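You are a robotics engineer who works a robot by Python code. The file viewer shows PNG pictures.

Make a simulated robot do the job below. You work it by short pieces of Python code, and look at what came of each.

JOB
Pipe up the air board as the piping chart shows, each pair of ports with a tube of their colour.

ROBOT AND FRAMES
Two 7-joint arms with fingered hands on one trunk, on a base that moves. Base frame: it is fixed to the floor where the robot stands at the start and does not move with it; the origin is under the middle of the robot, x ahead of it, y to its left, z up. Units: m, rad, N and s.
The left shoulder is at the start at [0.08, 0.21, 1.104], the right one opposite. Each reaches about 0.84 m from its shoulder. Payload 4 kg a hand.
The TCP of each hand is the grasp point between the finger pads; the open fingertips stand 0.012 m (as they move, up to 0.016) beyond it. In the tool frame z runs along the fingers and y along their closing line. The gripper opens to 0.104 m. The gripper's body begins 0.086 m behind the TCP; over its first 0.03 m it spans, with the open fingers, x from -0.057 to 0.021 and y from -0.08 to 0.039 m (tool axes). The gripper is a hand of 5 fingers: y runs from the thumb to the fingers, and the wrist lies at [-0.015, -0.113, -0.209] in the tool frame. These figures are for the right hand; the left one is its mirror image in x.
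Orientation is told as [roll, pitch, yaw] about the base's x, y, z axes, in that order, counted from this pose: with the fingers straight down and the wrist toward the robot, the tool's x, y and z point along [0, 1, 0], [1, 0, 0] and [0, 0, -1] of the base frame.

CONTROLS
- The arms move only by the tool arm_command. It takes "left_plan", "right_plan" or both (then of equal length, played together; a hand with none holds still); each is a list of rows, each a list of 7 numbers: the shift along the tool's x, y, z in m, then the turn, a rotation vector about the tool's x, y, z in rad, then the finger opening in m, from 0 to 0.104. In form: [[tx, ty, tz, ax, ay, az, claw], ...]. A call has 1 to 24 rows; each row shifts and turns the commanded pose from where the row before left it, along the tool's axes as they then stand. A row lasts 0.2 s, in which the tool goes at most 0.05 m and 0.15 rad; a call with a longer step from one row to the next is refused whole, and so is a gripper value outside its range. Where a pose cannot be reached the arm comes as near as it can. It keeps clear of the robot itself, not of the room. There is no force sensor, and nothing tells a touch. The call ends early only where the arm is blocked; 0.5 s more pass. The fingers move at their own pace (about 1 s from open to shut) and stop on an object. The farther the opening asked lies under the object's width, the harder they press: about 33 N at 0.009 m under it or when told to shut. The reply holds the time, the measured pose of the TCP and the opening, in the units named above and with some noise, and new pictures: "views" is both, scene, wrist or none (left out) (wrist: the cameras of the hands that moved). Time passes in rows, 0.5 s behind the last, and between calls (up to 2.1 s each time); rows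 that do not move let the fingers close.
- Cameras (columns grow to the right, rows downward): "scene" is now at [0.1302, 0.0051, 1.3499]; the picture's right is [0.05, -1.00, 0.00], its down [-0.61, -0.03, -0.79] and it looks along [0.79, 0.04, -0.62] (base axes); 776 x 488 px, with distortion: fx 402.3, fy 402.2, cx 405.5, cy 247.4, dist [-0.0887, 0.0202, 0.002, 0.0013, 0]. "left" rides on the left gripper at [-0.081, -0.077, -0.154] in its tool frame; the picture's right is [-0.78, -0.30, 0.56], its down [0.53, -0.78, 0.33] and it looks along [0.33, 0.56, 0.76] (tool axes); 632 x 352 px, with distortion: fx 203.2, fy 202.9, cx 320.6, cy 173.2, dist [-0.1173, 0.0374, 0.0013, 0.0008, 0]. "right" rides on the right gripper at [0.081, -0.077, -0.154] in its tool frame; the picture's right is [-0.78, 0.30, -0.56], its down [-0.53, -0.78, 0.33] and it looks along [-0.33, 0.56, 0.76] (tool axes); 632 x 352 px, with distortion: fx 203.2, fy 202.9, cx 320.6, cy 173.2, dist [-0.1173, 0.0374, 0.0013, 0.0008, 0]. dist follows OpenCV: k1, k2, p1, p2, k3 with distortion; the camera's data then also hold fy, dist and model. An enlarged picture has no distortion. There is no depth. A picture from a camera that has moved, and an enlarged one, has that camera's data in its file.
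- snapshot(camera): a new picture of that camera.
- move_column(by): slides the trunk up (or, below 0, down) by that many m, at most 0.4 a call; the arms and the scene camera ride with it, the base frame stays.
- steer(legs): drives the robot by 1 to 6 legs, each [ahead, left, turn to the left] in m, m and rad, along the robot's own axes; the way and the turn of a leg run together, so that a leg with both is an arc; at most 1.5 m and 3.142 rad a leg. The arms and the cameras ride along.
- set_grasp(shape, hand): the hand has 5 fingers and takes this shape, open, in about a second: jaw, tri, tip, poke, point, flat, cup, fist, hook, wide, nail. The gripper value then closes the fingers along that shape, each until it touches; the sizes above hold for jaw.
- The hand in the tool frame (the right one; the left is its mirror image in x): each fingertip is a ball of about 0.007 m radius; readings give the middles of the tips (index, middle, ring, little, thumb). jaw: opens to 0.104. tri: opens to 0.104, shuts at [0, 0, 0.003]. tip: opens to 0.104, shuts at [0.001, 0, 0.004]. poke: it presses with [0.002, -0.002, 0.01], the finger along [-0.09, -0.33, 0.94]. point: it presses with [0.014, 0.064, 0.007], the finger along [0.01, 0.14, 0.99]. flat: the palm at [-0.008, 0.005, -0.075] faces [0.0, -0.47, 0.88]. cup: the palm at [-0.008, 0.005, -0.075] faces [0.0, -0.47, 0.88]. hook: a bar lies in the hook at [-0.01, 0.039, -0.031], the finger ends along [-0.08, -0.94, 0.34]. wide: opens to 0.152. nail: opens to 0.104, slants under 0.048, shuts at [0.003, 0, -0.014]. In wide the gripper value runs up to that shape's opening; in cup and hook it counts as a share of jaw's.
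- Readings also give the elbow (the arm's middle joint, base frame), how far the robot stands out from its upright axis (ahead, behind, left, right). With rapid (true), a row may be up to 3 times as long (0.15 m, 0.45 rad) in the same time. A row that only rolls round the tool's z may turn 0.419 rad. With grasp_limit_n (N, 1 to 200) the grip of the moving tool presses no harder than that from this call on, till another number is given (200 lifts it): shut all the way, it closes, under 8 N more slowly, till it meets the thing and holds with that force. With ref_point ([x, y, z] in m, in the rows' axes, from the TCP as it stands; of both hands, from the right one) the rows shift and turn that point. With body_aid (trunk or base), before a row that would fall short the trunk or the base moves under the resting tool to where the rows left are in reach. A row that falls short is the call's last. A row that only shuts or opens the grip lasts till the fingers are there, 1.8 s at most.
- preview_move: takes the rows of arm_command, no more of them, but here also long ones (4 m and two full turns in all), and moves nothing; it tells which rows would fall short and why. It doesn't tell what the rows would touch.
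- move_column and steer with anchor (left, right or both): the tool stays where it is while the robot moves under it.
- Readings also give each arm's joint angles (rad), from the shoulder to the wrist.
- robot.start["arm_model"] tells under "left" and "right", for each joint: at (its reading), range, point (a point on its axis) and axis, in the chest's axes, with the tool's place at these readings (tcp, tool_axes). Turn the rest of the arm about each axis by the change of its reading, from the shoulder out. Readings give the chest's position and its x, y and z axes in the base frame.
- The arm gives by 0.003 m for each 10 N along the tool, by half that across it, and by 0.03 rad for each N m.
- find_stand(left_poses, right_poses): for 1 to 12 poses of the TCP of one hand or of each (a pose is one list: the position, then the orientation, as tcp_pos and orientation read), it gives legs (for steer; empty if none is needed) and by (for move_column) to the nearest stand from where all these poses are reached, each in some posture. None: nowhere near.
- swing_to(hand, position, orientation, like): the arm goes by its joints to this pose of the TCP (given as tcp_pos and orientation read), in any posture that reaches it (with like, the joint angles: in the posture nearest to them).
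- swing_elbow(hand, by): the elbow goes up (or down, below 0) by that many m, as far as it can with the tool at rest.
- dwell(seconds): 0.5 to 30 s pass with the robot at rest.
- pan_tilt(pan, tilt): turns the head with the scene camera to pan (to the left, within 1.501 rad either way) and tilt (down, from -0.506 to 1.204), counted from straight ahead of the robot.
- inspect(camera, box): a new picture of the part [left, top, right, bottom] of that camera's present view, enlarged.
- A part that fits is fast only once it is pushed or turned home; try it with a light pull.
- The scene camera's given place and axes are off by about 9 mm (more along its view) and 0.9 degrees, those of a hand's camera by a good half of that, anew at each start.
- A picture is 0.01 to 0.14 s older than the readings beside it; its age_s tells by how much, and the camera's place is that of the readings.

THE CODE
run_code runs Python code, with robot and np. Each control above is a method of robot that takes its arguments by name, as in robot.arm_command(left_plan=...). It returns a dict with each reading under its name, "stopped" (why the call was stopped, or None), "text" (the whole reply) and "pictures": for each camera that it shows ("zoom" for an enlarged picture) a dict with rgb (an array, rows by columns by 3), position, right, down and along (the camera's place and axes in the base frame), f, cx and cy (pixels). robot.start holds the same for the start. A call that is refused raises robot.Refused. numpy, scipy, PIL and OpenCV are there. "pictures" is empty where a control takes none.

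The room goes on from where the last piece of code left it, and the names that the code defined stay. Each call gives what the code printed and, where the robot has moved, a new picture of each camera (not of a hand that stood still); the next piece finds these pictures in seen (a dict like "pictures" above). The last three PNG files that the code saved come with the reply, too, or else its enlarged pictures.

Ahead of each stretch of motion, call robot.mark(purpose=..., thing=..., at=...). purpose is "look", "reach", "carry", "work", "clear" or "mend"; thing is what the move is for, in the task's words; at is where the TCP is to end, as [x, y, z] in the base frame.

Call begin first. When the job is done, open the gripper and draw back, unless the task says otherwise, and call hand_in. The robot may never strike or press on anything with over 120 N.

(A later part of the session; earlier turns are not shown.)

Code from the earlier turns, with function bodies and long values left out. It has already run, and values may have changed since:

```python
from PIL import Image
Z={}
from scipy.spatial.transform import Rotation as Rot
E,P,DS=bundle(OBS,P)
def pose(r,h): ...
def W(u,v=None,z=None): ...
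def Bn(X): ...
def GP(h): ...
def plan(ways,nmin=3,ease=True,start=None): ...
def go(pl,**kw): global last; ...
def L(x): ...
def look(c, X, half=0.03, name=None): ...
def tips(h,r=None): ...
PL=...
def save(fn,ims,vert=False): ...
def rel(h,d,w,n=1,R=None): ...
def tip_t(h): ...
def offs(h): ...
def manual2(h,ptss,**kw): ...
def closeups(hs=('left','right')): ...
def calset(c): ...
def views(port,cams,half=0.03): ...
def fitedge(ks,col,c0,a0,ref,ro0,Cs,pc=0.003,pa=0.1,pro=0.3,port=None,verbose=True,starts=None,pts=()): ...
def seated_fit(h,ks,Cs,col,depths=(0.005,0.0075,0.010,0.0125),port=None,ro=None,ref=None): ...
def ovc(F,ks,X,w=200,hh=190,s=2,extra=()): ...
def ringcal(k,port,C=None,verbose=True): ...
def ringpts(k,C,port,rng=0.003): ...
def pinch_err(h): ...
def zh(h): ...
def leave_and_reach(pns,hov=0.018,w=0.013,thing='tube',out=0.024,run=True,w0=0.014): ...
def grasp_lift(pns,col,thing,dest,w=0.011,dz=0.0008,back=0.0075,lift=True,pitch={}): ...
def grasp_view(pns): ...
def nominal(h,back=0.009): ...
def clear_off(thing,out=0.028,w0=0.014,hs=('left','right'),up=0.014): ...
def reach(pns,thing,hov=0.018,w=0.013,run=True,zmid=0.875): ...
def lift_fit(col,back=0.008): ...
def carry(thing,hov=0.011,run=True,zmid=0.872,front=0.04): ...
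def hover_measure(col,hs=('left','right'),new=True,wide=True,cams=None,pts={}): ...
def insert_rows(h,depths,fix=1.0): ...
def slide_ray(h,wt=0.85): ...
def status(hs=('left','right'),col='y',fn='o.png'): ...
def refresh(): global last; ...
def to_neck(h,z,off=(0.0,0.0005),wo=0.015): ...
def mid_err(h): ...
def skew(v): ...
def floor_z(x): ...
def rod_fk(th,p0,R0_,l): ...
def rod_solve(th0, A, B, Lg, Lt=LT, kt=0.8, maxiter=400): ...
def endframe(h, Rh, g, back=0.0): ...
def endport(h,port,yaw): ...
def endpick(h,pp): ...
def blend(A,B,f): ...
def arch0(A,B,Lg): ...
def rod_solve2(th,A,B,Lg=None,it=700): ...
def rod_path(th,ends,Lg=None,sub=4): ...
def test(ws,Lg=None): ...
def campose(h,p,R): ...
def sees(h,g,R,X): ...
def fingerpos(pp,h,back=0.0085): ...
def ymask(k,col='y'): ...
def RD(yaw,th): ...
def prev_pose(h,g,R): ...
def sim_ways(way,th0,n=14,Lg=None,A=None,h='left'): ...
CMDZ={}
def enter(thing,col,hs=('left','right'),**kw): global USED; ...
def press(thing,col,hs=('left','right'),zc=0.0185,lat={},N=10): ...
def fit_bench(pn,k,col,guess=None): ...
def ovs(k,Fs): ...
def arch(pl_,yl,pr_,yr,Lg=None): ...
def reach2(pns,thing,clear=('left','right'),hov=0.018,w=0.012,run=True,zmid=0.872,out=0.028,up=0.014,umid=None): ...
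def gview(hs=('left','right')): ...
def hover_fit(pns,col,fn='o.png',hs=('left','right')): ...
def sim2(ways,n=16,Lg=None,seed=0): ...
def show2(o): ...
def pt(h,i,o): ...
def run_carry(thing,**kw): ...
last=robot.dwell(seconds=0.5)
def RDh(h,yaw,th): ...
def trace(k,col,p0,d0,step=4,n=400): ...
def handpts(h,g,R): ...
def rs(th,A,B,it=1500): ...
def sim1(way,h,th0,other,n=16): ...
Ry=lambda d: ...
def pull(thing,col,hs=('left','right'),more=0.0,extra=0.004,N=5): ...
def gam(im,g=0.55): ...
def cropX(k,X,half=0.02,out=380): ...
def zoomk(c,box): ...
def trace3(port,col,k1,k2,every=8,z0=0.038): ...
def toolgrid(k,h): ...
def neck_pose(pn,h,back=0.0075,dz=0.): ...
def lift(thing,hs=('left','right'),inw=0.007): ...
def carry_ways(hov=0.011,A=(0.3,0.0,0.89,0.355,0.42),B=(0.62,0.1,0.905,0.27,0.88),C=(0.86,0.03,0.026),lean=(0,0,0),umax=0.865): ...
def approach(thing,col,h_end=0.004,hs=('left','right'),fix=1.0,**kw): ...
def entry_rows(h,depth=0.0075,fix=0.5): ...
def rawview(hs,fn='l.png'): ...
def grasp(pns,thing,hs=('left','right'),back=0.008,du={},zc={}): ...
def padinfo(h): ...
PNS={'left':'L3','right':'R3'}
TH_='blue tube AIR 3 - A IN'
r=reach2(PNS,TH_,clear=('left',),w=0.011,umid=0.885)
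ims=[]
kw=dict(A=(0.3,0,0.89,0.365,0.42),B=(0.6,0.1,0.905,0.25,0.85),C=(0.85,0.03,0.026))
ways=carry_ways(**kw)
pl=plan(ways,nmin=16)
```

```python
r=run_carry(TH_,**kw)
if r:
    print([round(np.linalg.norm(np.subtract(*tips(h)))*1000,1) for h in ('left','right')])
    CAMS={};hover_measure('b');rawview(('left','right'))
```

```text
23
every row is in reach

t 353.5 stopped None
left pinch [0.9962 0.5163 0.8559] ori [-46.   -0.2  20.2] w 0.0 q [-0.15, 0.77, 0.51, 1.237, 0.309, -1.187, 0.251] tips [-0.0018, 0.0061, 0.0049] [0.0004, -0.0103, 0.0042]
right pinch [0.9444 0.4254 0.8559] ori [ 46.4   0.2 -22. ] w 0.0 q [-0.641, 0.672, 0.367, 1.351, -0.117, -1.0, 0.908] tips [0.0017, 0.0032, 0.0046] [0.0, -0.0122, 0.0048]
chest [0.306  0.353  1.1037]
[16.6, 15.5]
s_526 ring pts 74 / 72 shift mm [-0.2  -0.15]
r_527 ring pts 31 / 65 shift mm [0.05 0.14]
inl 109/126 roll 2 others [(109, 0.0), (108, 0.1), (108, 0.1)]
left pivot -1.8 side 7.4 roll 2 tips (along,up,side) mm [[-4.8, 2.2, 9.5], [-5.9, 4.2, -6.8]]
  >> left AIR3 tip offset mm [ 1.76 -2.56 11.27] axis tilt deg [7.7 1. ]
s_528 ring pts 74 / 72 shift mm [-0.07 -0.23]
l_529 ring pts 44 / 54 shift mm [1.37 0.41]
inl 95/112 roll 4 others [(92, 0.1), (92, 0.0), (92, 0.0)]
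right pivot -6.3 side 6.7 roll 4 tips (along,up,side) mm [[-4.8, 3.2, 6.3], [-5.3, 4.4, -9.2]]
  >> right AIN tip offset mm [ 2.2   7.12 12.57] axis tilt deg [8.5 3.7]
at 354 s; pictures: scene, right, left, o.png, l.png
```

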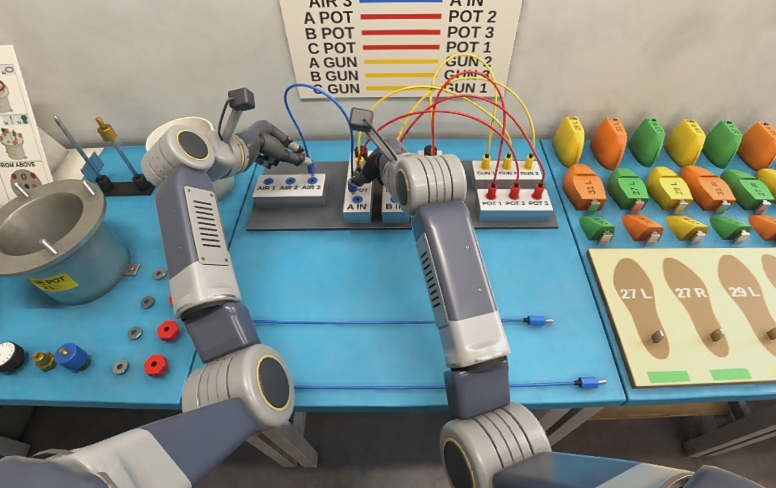

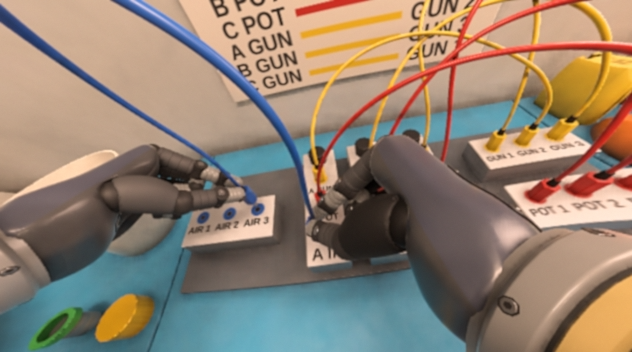

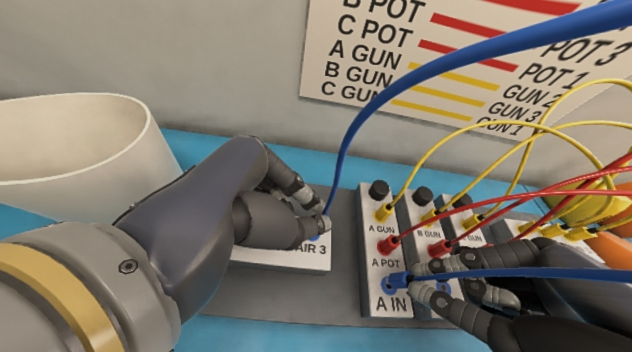

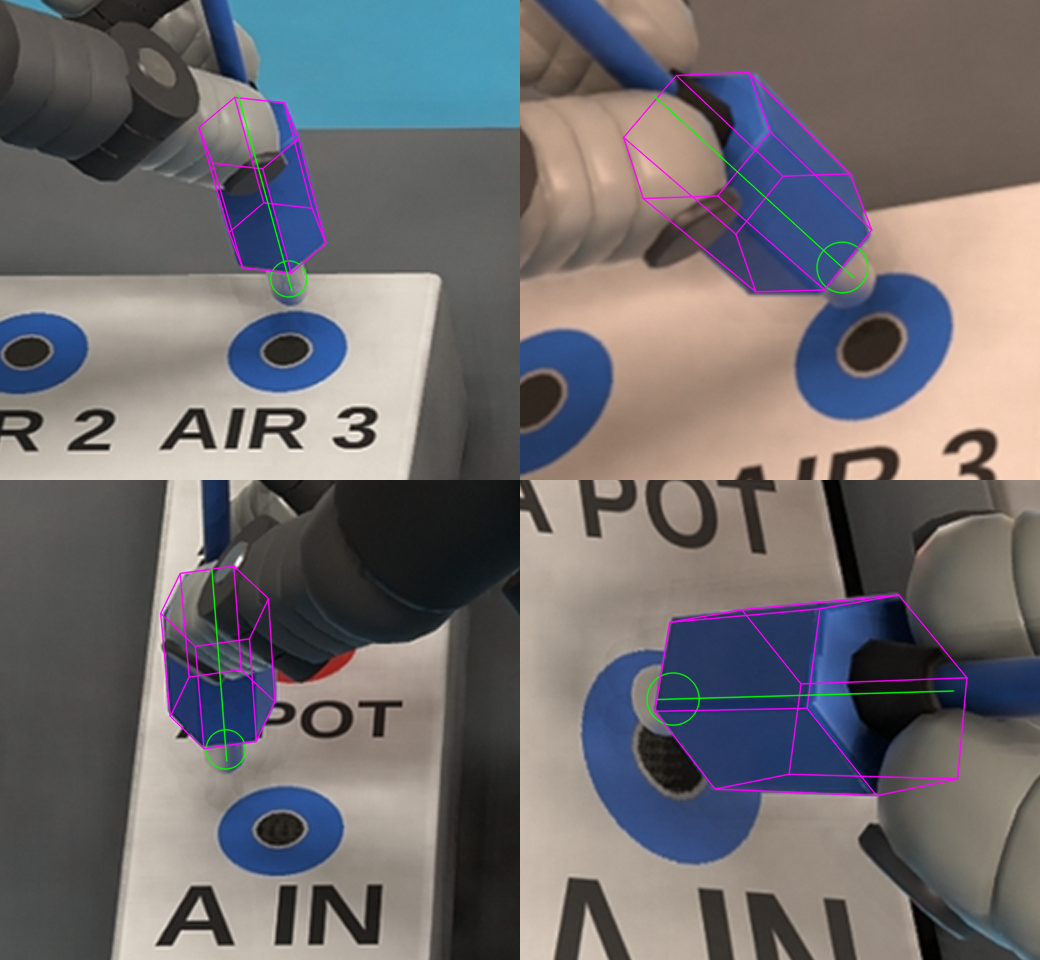

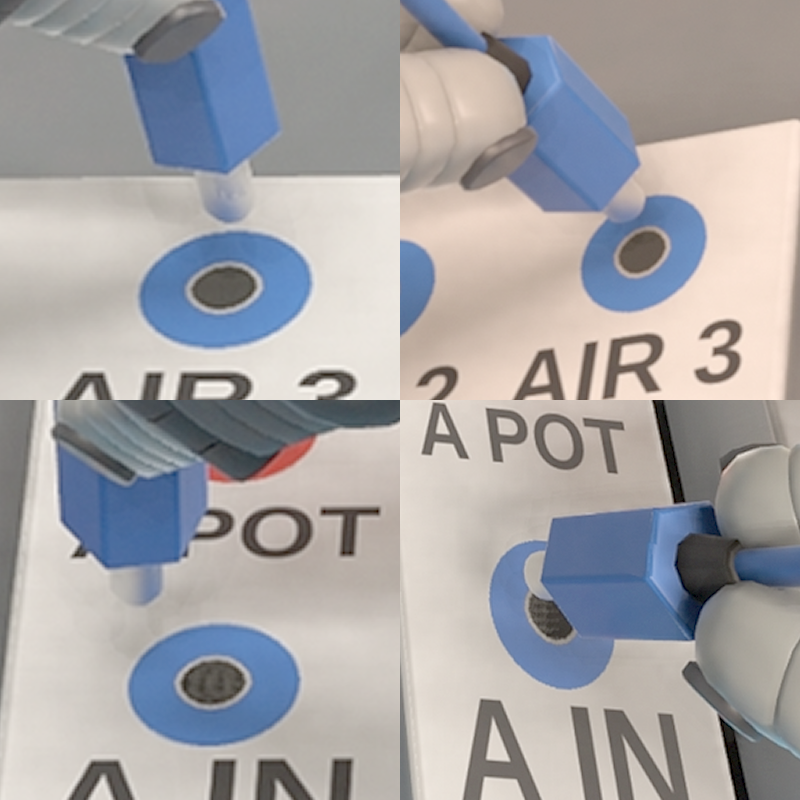

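```python
approach(TH_,'b',h_end=0.004,fix=1.0); rawview(('left','right'))
```

```text
t 354.6 stopped None
left pinch [1.0005 0.5206 0.8489] ori [-44.4   7.4  20.1] w 0.0 q [-0.106, 0.86, 0.496, 1.119, 0.243, -1.274, 0.312] tips [-0.0018, 0.0061, 0.0049] [0.0004, -0.0103, 0.0042]
right pinch [0.9512 0.4199 0.8477] ori [ 39.5   6.5 -22.4] w 0.0 q [-0.604, 0.789, 0.358, 1.241, -0.164, -1.164, 0.902] tips [0.0017, 0.0032, 0.0046] [0.0, -0.0122, 0.0048]
chest [0.306  0.3531 1.1037]
s_530 ring pts 66 / 64 shift mm [-0.12 -0.03]
r_531 ring pts 32 / 58 shift mm [0.09 0.1 ]
inl 104/145 roll 2 others [(104, 0.3), (103, 0.2), (103, 0.1)]
left pivot -1.6 side 4.4 roll 2 tips (along,up,side) mm [[-5.1, 2.3, 9.3], [-5.4, 4.3, -7.1]]
  >> left AIR3 tip offset mm [-1.5   0.31  4.4 ] axis tilt deg [-2.8 -1. ]
s_532 ring pts 67 / 65 shift mm [-0.06 -0.26]
l_533 ring pts 46 / 56 shift mm [1.03 1.19]
inl 112/130 roll 4 others [(111, 0.0), (111, 0.0), (111, 0.0)]
right pivot -8.4 side 5.7 roll 4 tips (along,up,side) mm [[-5.0, 2.9, 8.7], [-5.3, 4.1, -6.7]]
  >> right AIN tip offset mm [0.46 1.12 3.61] axis tilt deg [-0.1  2.1]
at 355 s; pictures: scene, right, left, o.png, l.png
```

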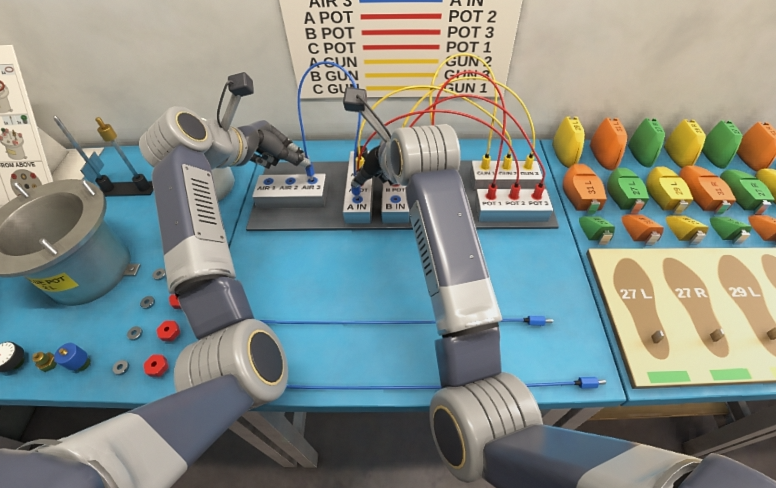

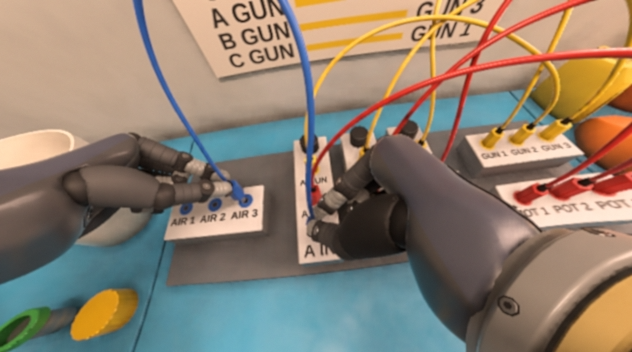

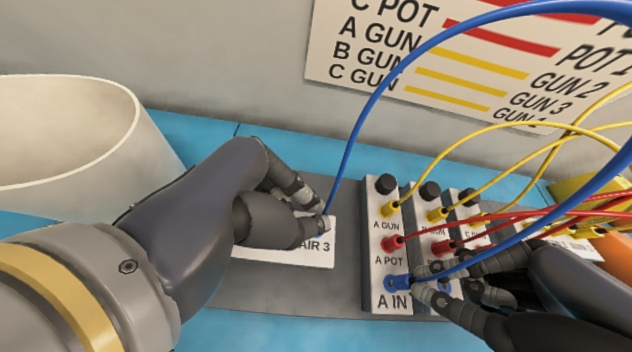

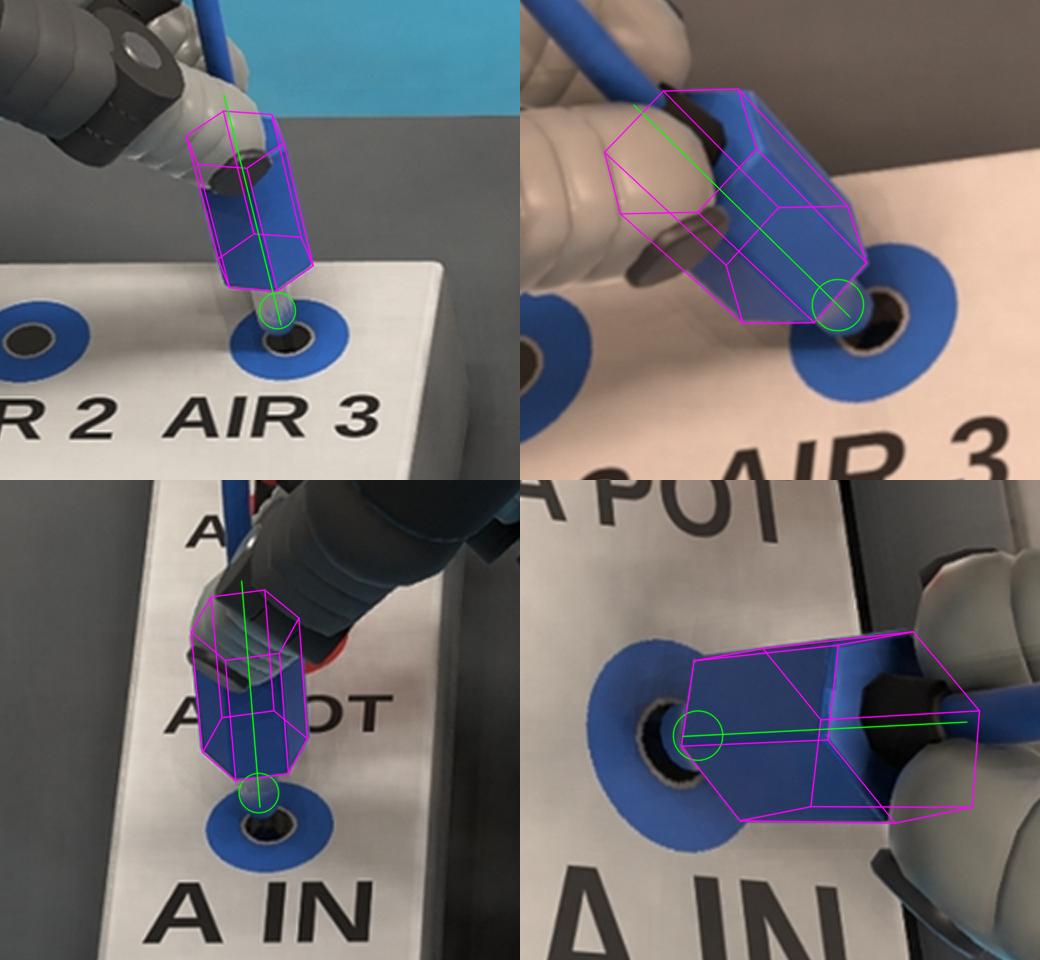

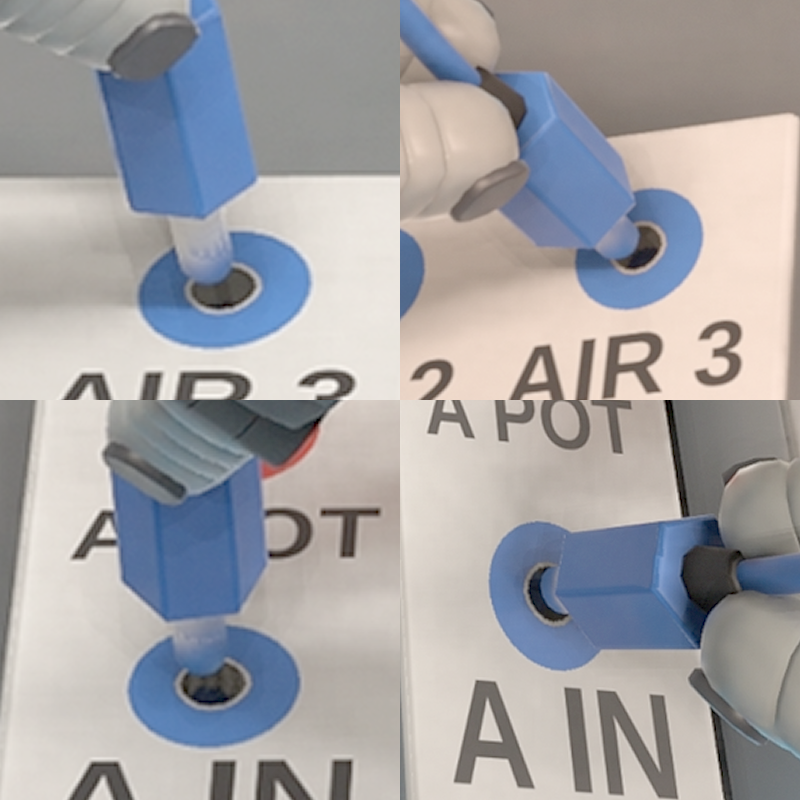

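```python
enter(TH_,'b'); rawview(('left','right'))
```

```text
left commanded pinch-port mm [ 0.   3.5 34.5] uprighting [-0.9 -0.3  0. ]
right commanded pinch-port mm [-0.4 -3.7 34.4] uprighting [-0.   0.7  0. ]
t 356.6 stopped None
left pinch [0.9993 0.5202 0.8393] ori [-44.5   5.9  20.3] w 0.0 q [-0.115, 0.831, 0.499, 1.122, 0.26, -1.232, 0.29] tips [-0.002, 0.0046, 0.005] [-0.0011, -0.0095, 0.0044]
right pinch [0.9482 0.4198 0.8403] ori [ 38.6   6.1 -22.5] w 0.0 q [-0.606, 0.777, 0.353, 1.23, -0.175, -1.147, 0.904] tips [0.0017, 0.0032, 0.0046] [0.0, -0.0122, 0.0048]
chest [0.3035 0.3542 1.1039]
left pinch-port (read) mm [-0.7  3.4 37.2]
inl 85/117 roll 2 others [(82, 0.4), (81, 0.5), (67, 2.3)]
  >> AIR3 gap mm 8.7 top leans (u,v) deg [-0.4 -0.9] tip off [ 0.1 -0.2]
right pinch-port (read) mm [-2.9 -4.1 37.9]
inl 110/141 roll 3 others [(108, 0.0), (99, 0.2), (99, 0.4)]
  >> AIN gap mm 8.7 top leans (u,v) deg [ 0.1 -0.5] tip off [-0.2 -0.1]
at 357 s; pictures: scene, right, left, o.png, l.png
```

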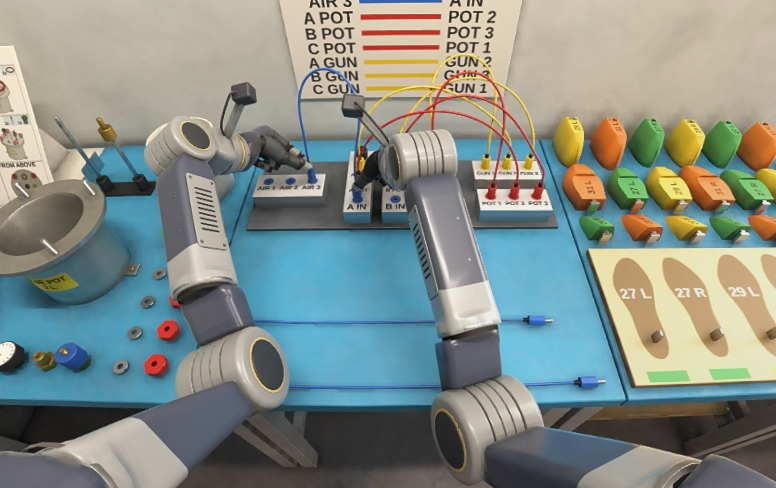

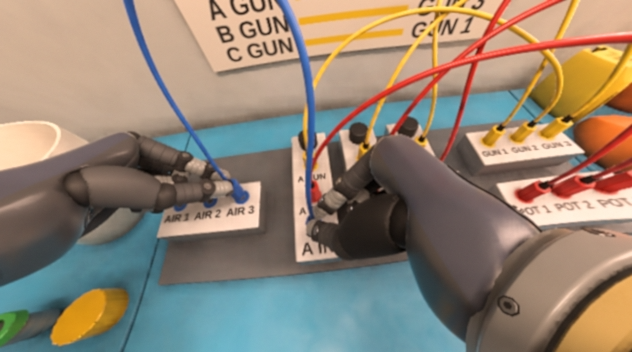

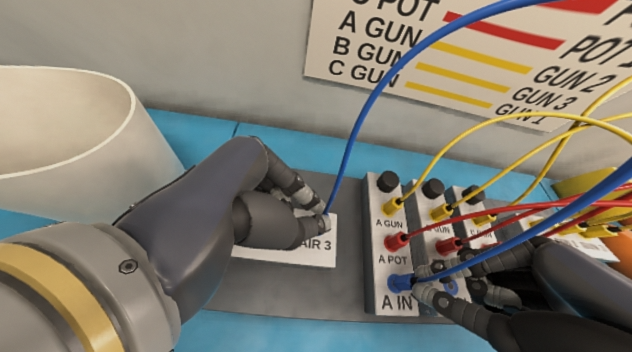

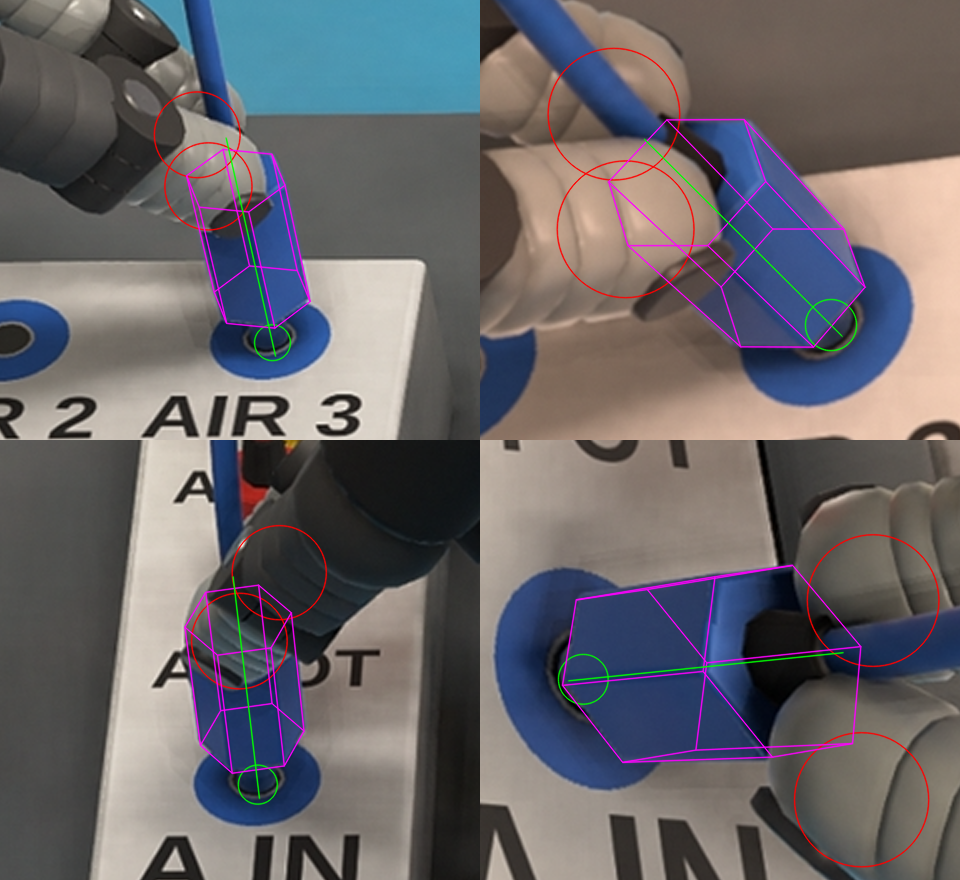

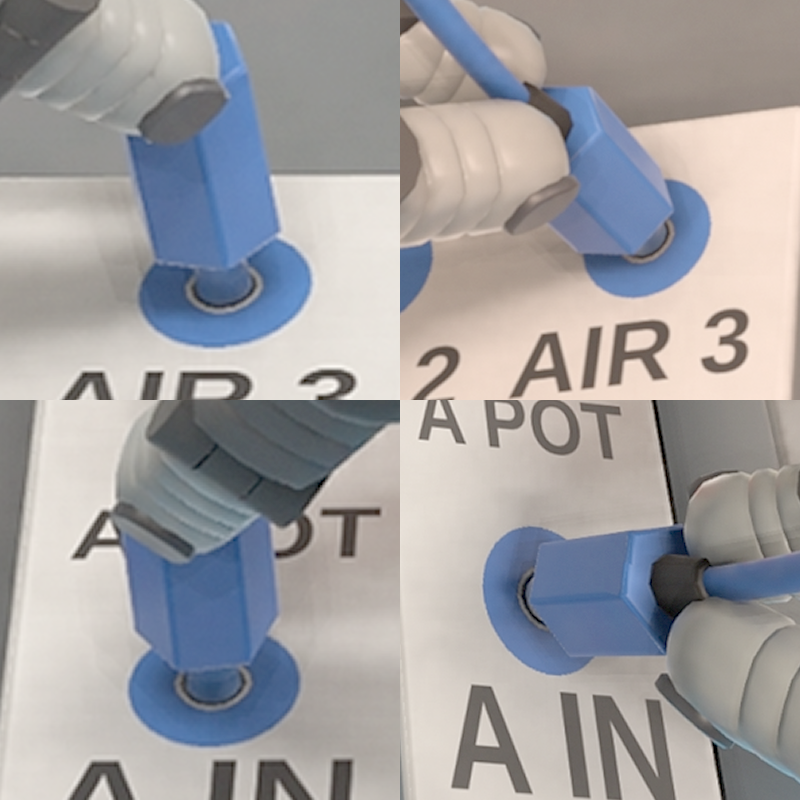

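```python
press(TH_,'b',zc=0.017,lat={'left':(-0.0005,0.0004),'right':(0.0,0.0002)}); padinfo('left');padinfo('right');rawview(('left','right'))
```

```text
t 358.1 stopped None
left pinch [0.9993 0.5205 0.8285] ori [-44.9   5.6  20.2] w 0.0 q [-0.11, 0.813, 0.504, 1.098, 0.279, -1.192, 0.265] tips [-0.0021, 0.0041, 0.004] [-0.0014, -0.0102, 0.0041]
right pinch [0.9499 0.4187 0.8329] ori [ 39.6   5.7 -22.5] w 0.0 q [-0.602, 0.759, 0.358, 1.216, -0.162, -1.105, 0.904] tips [0.0031, -0.0003, 0.003] [0.0014, -0.0089, 0.0041]
chest [0.3008 0.353  1.1036]
left pinch-port (read) mm [-1.4  3.8 27.1]
inl 91/146 roll 9 others [(83, 5.8), (80, 5.7), (79, 5.7)]
  >> AIR3 gap mm -0.2 top leans (u,v) deg [ 2.6 -1.1] tip off [-1.7 -0.6]
right pinch-port (read) mm [-1.1 -5.  32.3]
inl 119/141 roll 4 others [(117, 0.1), (116, 0.0), (115, 0.1)]
  >> AIN gap mm 4.1 top leans (u,v) deg [3.  3.6] tip off [-0.3 -0.3]
plug top - port [-0.  -1.2 23.8] index - top [5.4 7.3 2.9] thumb - top [-8.1  2.7  3.7]
plug top - port [ 1.7  2.  28. ] index - top [ 1.4 -8.4  4.9] thumb - top [-6.9 -5.6  3.8]
at 362 s; pictures: scene, right, left, o.png, l.png
```

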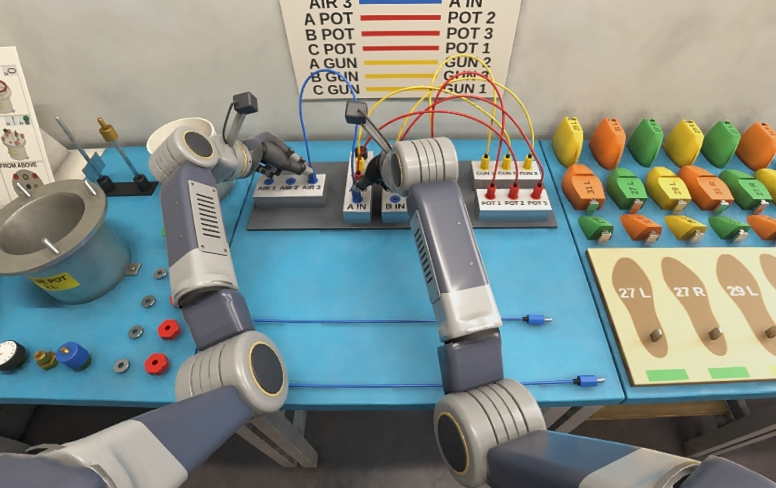

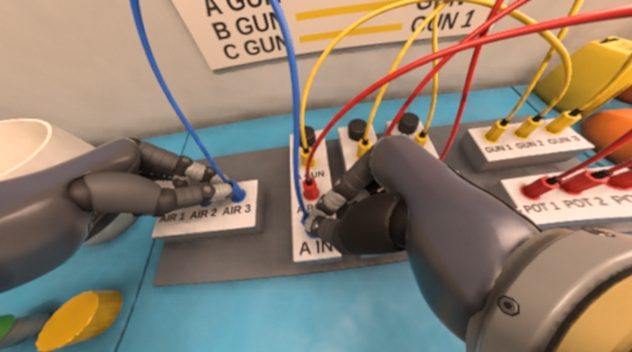

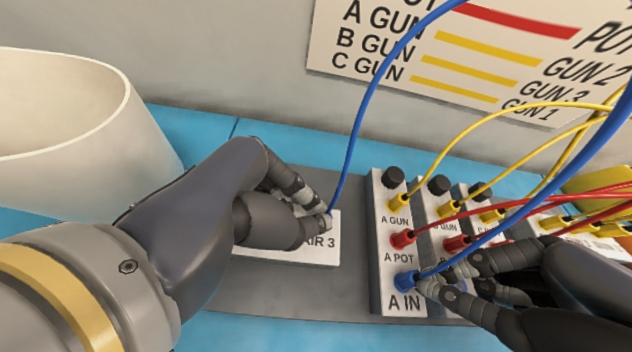

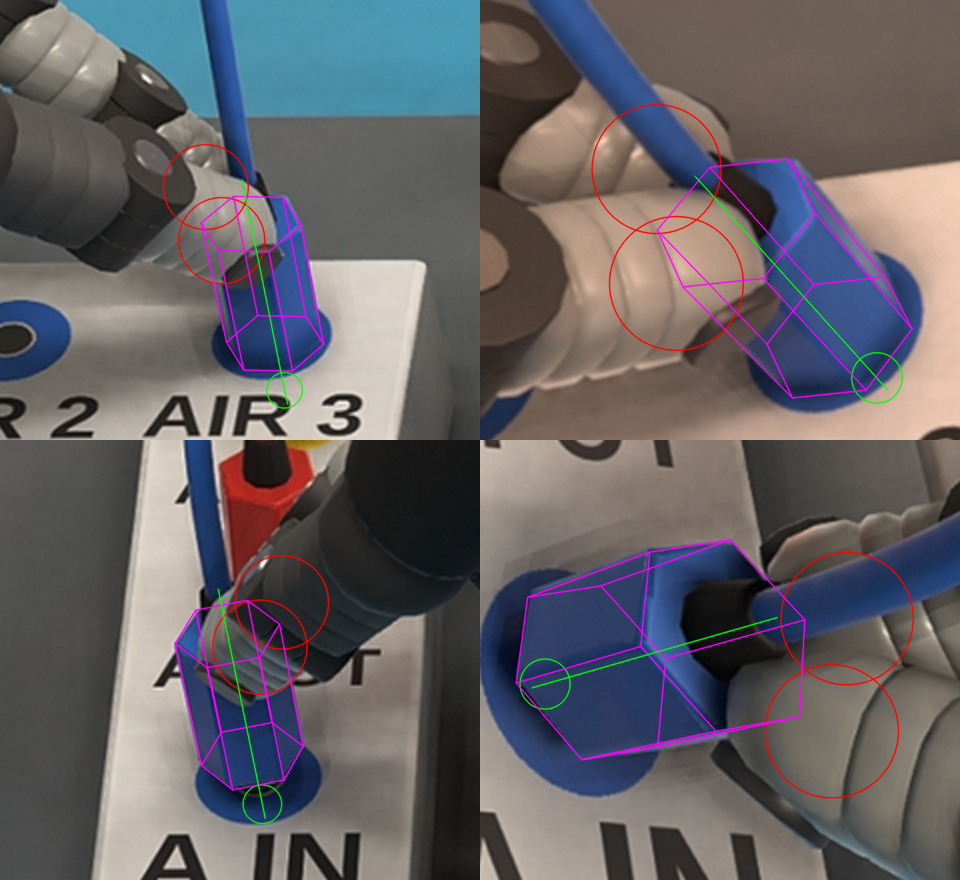

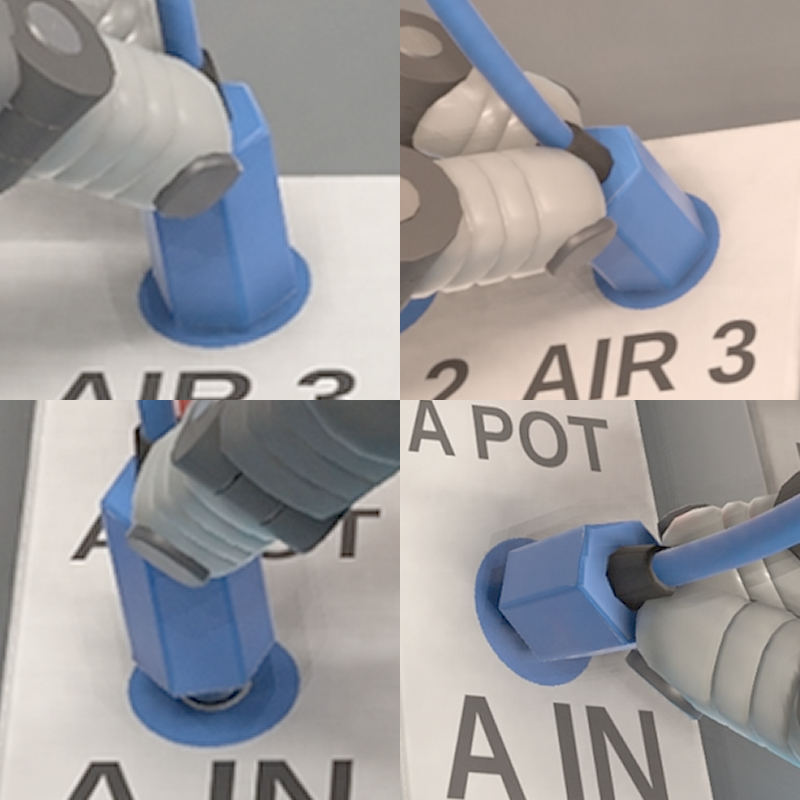

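```python
h='right'
pl={'right_plan':rel(h,[-0.0015,-0.0014,0.0],0.0,2)+rel(h,[0,0,-0.002],0.0,3)}
CMDZ[h]-=0.002
robot.mark(purpose='work',thing=TH_,at=L(P['AIN']+[0,0,0.029]))
go(pl,grasp_limit_n=10);status(('right',),col='b');padinfo('right');rawview(('right',))
```

```text
t 364.1 stopped None
left pinch [0.9996 0.5208 0.8284] ori [-44.9   5.7  20.2] w 0.0 q [-0.11, 0.813, 0.504, 1.1, 0.278, -1.194, 0.267] tips [-0.0034, 0.0046, 0.0036] [-0.0014, -0.0102, 0.0041]
right pinch [0.95   0.4175 0.8282] ori [ 39.2   5.9 -22.7] w 0.0 q [-0.602, 0.752, 0.358, 1.218, -0.162, -1.105, 0.904] tips [0.0031, -0.0003, 0.003] [0.0014, -0.0089, 0.0041]
chest [0.3037 0.3532 1.1033]
right pinch-port (read) mm [-0.9 -6.2 27.6]
inl 127/141 roll 4 others [(121, 0.1), (120, 0.1), (118, 0.1)]
  >> AIN gap mm 0.1 top leans (u,v) deg [3.2 2. ] tip off [-0.7 -0. ]
plug top - port [ 1.3  1.2 24. ] index - top [ 1.9 -8.8  4.2] thumb - top [-6.4 -6.   3.1]
at 364 s; pictures: scene, right, o.png, l.png
```

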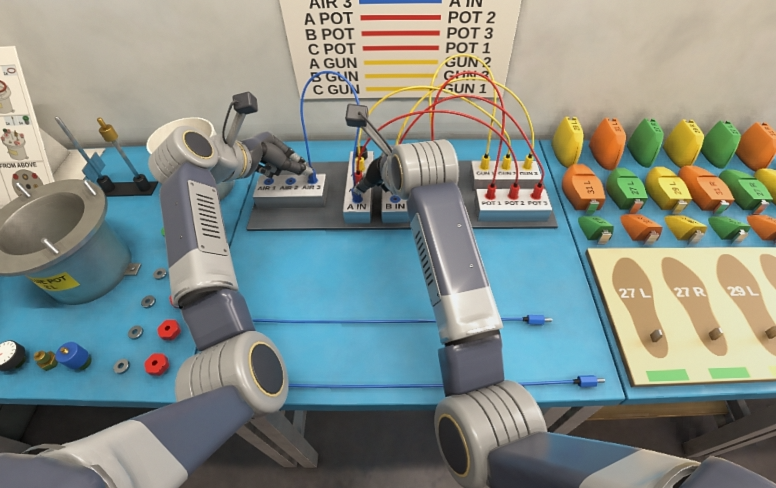

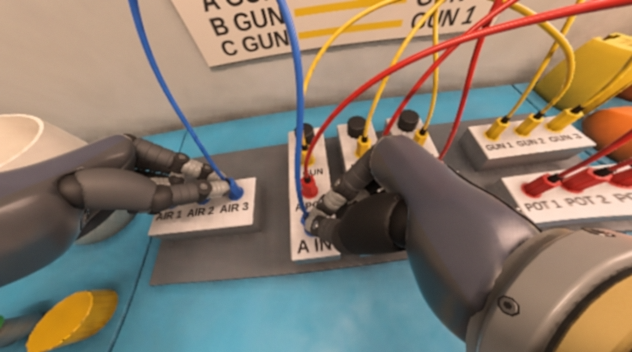

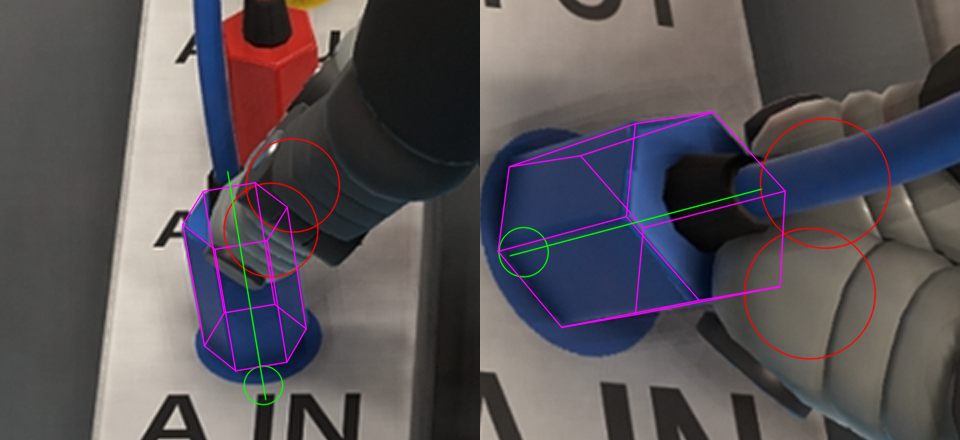

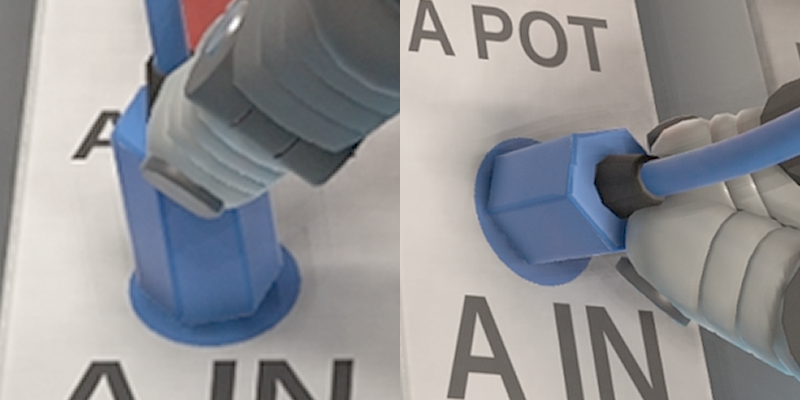

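```python
R=pose(last,'right')[1]
rr=rel('right',[-0.001,-0.0003,0],0.0,1)+rel('right',[0.001,0.0003,0.014],0.0,2)+rel('right',[-0.0013,0.0053,0.0023],0.011,2)+[[0.]*7]+[[0.]*7]+rel('right',[0,0,0.005],0.0,2)
lag=pinch_err('left')[2]-CMDZ['left']
ll=rel('left',[0,0,-0.002],0.0,1)+[[0.]*7]*4+rel('left',[0,-0.0008,lag+0.003],0.0,2)+rel('left',[0,0,0.004],0.0,2)
print(len(rr),len(ll))
robot.mark(purpose='work',thing=TH_+', light pull',at=L(P['AIN']+[0,0,0.038]))
go({'left_plan':ll,'right_plan':rr},grasp_limit_n=6);status(col='b');padinfo('left');padinfo('right');rawview(('left','right'))
```

```text
9 9
t 366.6 stopped None
left pinch [0.9988 0.5209 0.8346] ori [-44.2   6.1  20.2] w 0.0 q [-0.129, 0.826, 0.525, 1.127, 0.246, -1.23, 0.276] tips [-0.0017, 0.0006, 0.0033] [0.0022, -0.005, 0.0026]
right pinch [0.9478 0.4243 0.8378] ori [ 38.2   6.4 -22.4] w 0.0 q [-0.616, 0.773, 0.347, 1.234, -0.185, -1.154, 0.92] tips [0.0009, 0.0061, 0.0053] [-0.0016, -0.0057, 0.0031]
chest [0.3068 0.353  1.1041]
left pinch-port (read) mm [-1.8  6.5 32.5]
inl 105/159 roll 9 others [(93, 0.4), (93, 4.6), (83, 5.3)]
  >> AIR3 gap mm -0.5 top leans (u,v) deg [ 6.7 -2.1] tip off [-4.6 -0.7]
right pinch-port (read) mm [ 0.4 -2.6 34.6]
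inl 150/180 roll 4 others [(146, 0.0), (146, 0.0), (140, 0.2)]
  >> AIN gap mm -0.1 top leans (u,v) deg [0.8 2.7] tip off [-0.1 -0.2]
plug top - port [-0.3 -2.1 23.3] index - top [ 1.7  8.  10. ] thumb - top [-4.9  9.1  8.4]
plug top - port [ 0.4  1.5 23.8] index - top [ 6.1 -4.7 10. ] thumb - top [-6.  -3.3 11.5]
at 367 s; pictures: scene, right, left, o.png, l.png
```

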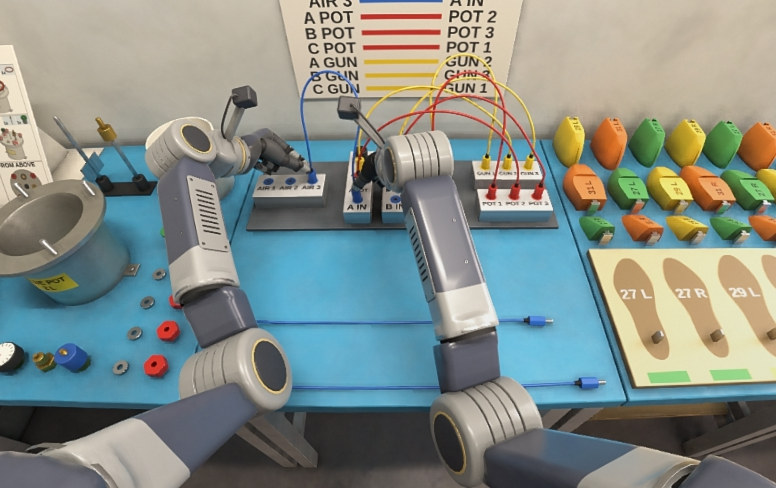

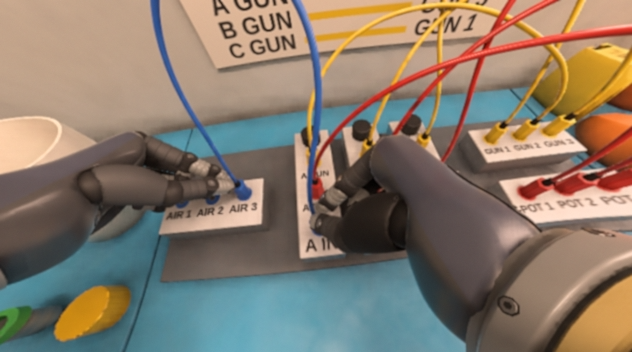

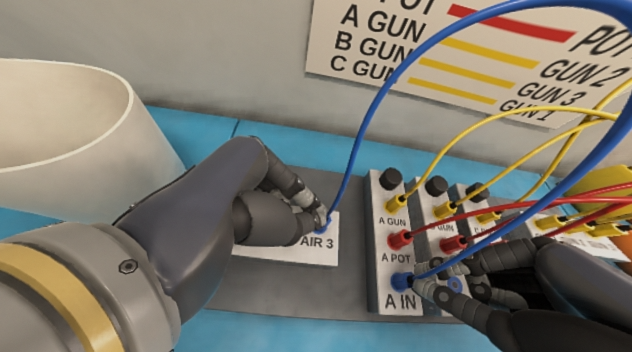

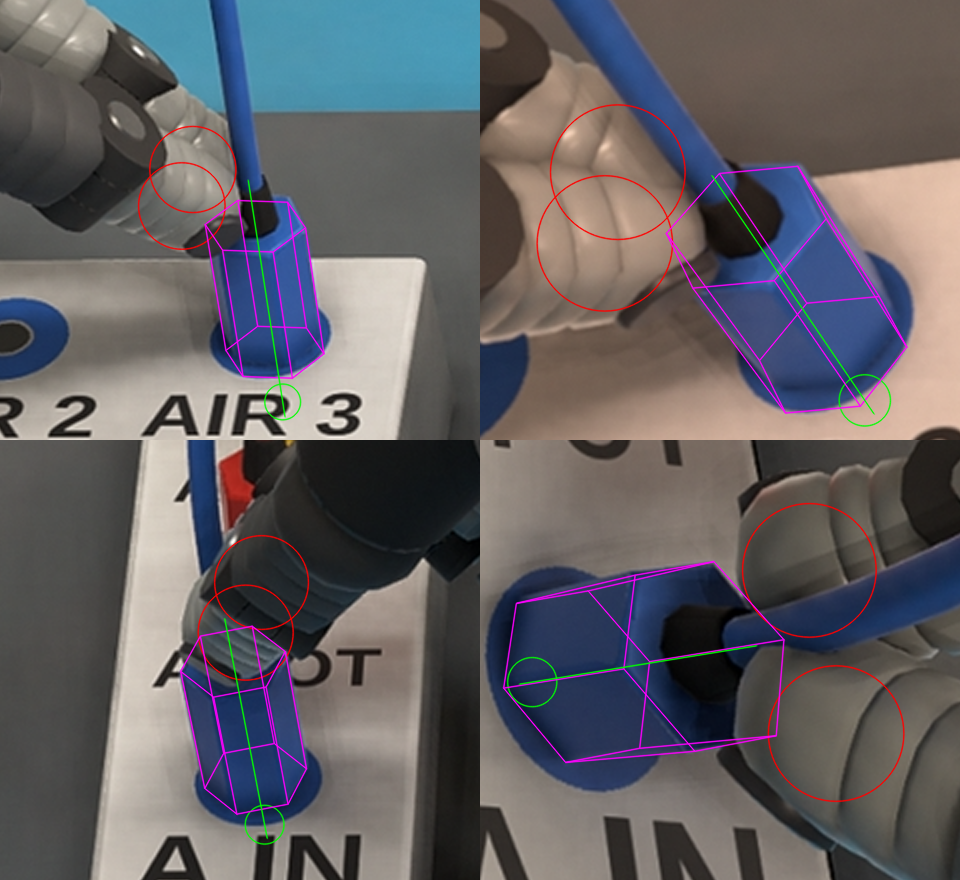

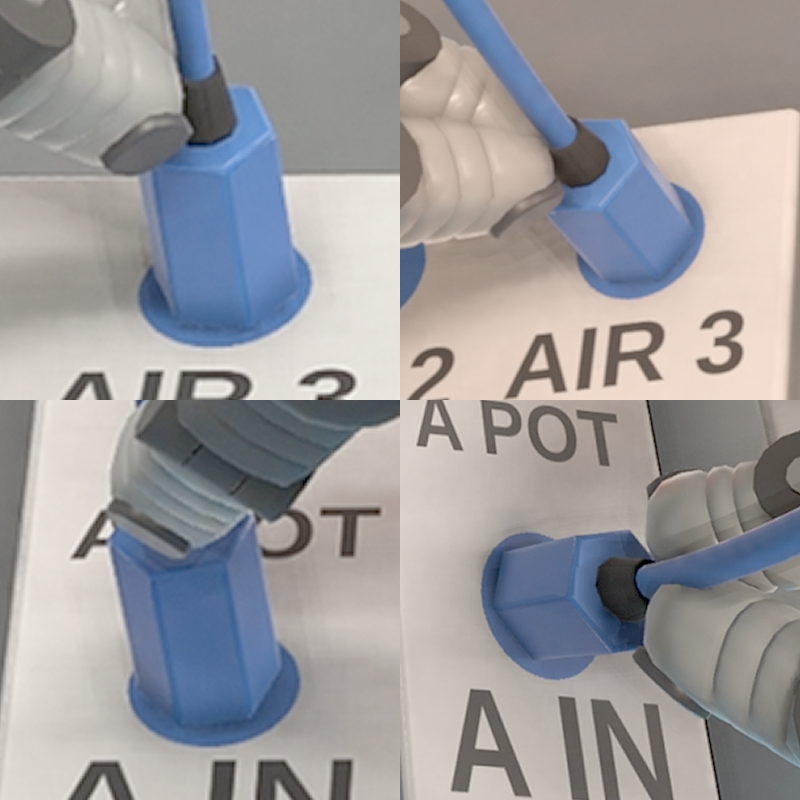

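```python
def rollout(pl):
    out={}
    for h in ('left','right'):
        p,R=pose(last,h);o=[]
        for r_ in pl.get(h+'_plan',[]):
            p=p+R@np.array(r_[:3]);R=R@Rot.from_rotvec(r_[3:6]).as_matrix();o.append((p+R@GP(h),R))
        out[h]=o
    return out
def clearance(pl):
    ro=rollout(pl);cl=[]
    for a,b in zip(ro['left'],ro['right']):
        A=handpts('left',*a);B=handpts('right',*b)
        cl.append(min(np.linalg.norm(A[i][0]-B[j][0])-A[i][1]-B[j][1] for i in A for j in B))
    print('hands clear cm',np.round(np.array(cl)*100).astype(int).tolist())
    for h in ro: print(h,'pinch',[tuple((Bn(g)*100).round().astype(int).tolist()) for g,R in ro[h][::3]])
PNS={'left':'L6','right':'R6'};TH_='blue tube AIR 1 - B IN'
PL['R6'][3]=-0.02
pl=reach2(PNS,TH_,w=0.011,umid=0.85,run=False);clearance(pl)
```

```text
22
every row is in reach

hands clear cm [9, 9, 9, 9, 10, 12, 12, 12, 11, 9, 8, 6, 5, 4, 3, 2, 2, 2, 2, 2, 2, 2]
left pinch [(100, 52, 83), (100, 53, 84), (99, 55, 85), (93, 56, 86), (85, 57, 87), (79, 58, 86), (74, 58, 81), (72, 58, 79)]
right pinch [(95, 42, 84), (95, 42, 84), (94, 39, 85), (89, 33, 86), (83, 27, 87), (78, 22, 86), (74, 18, 81), (72, 16, 79)]
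at 367 s; pictures: scene
```

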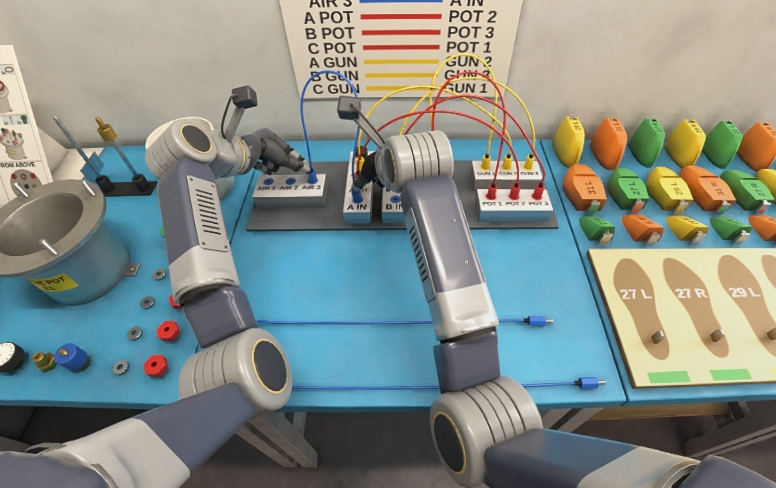

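```python
r=reach2(PNS,TH_,w=0.011,umid=0.85)
if 'left_plan' not in r: hover_fit(PNS,'b')
kb=look('scene',[P['AIR1'],P['CIN']+[0,0,0.02]],0.03);Image.fromarray(Z[kb]['rgb']).save('b.png')
```

```text
22
every row is in reach

t 372.6 stopped None
left pinch [0.724  0.5759 0.7861] ori [44.  -1.1  0.3] w 0.0091 q [-0.297, 0.049, -0.215, 1.963, -0.895, -1.576, 0.038] tips [-0.0011, 0.0119, 0.0036] [0.0001, -0.0143, 0.0035]
right pinch [0.721  0.1654 0.7879] ori [-43.9  -1.3  -1.1] w 0.0126 q [-0.476, 0.105, -0.157, 1.908, -0.944, -1.679, 0.119] tips [0.0015, 0.0132, 0.004] [-0.0001, -0.0139, 0.0028]
chest [0.3036 0.3529 1.1032]
inl 63/64 roll 0 others [(63, 0.0), (63, 0.0), (63, 0.0)]
inl 49/51 roll -3 others [(40, 1.5), (38, 1.8), (36, 1.5)]
L6 [0.7225 0.5878 0.7668 0.0039] scene [0.7242 0.5878 0.7675] slide 1.003
inl 83/83 roll -3 others [(78, 0.0), (77, 0.0), (77, 0.0)]
inl 36/50 roll 1 others [(34, 0.0), (34, 0.0), (32, 0.0)]
R6 [ 0.7229  0.1557  0.7685 -0.0562] scene [0.7221 0.1557 0.7675] slide 1.0
at 373 s; pictures: scene, right, left, o.png, b.png
```

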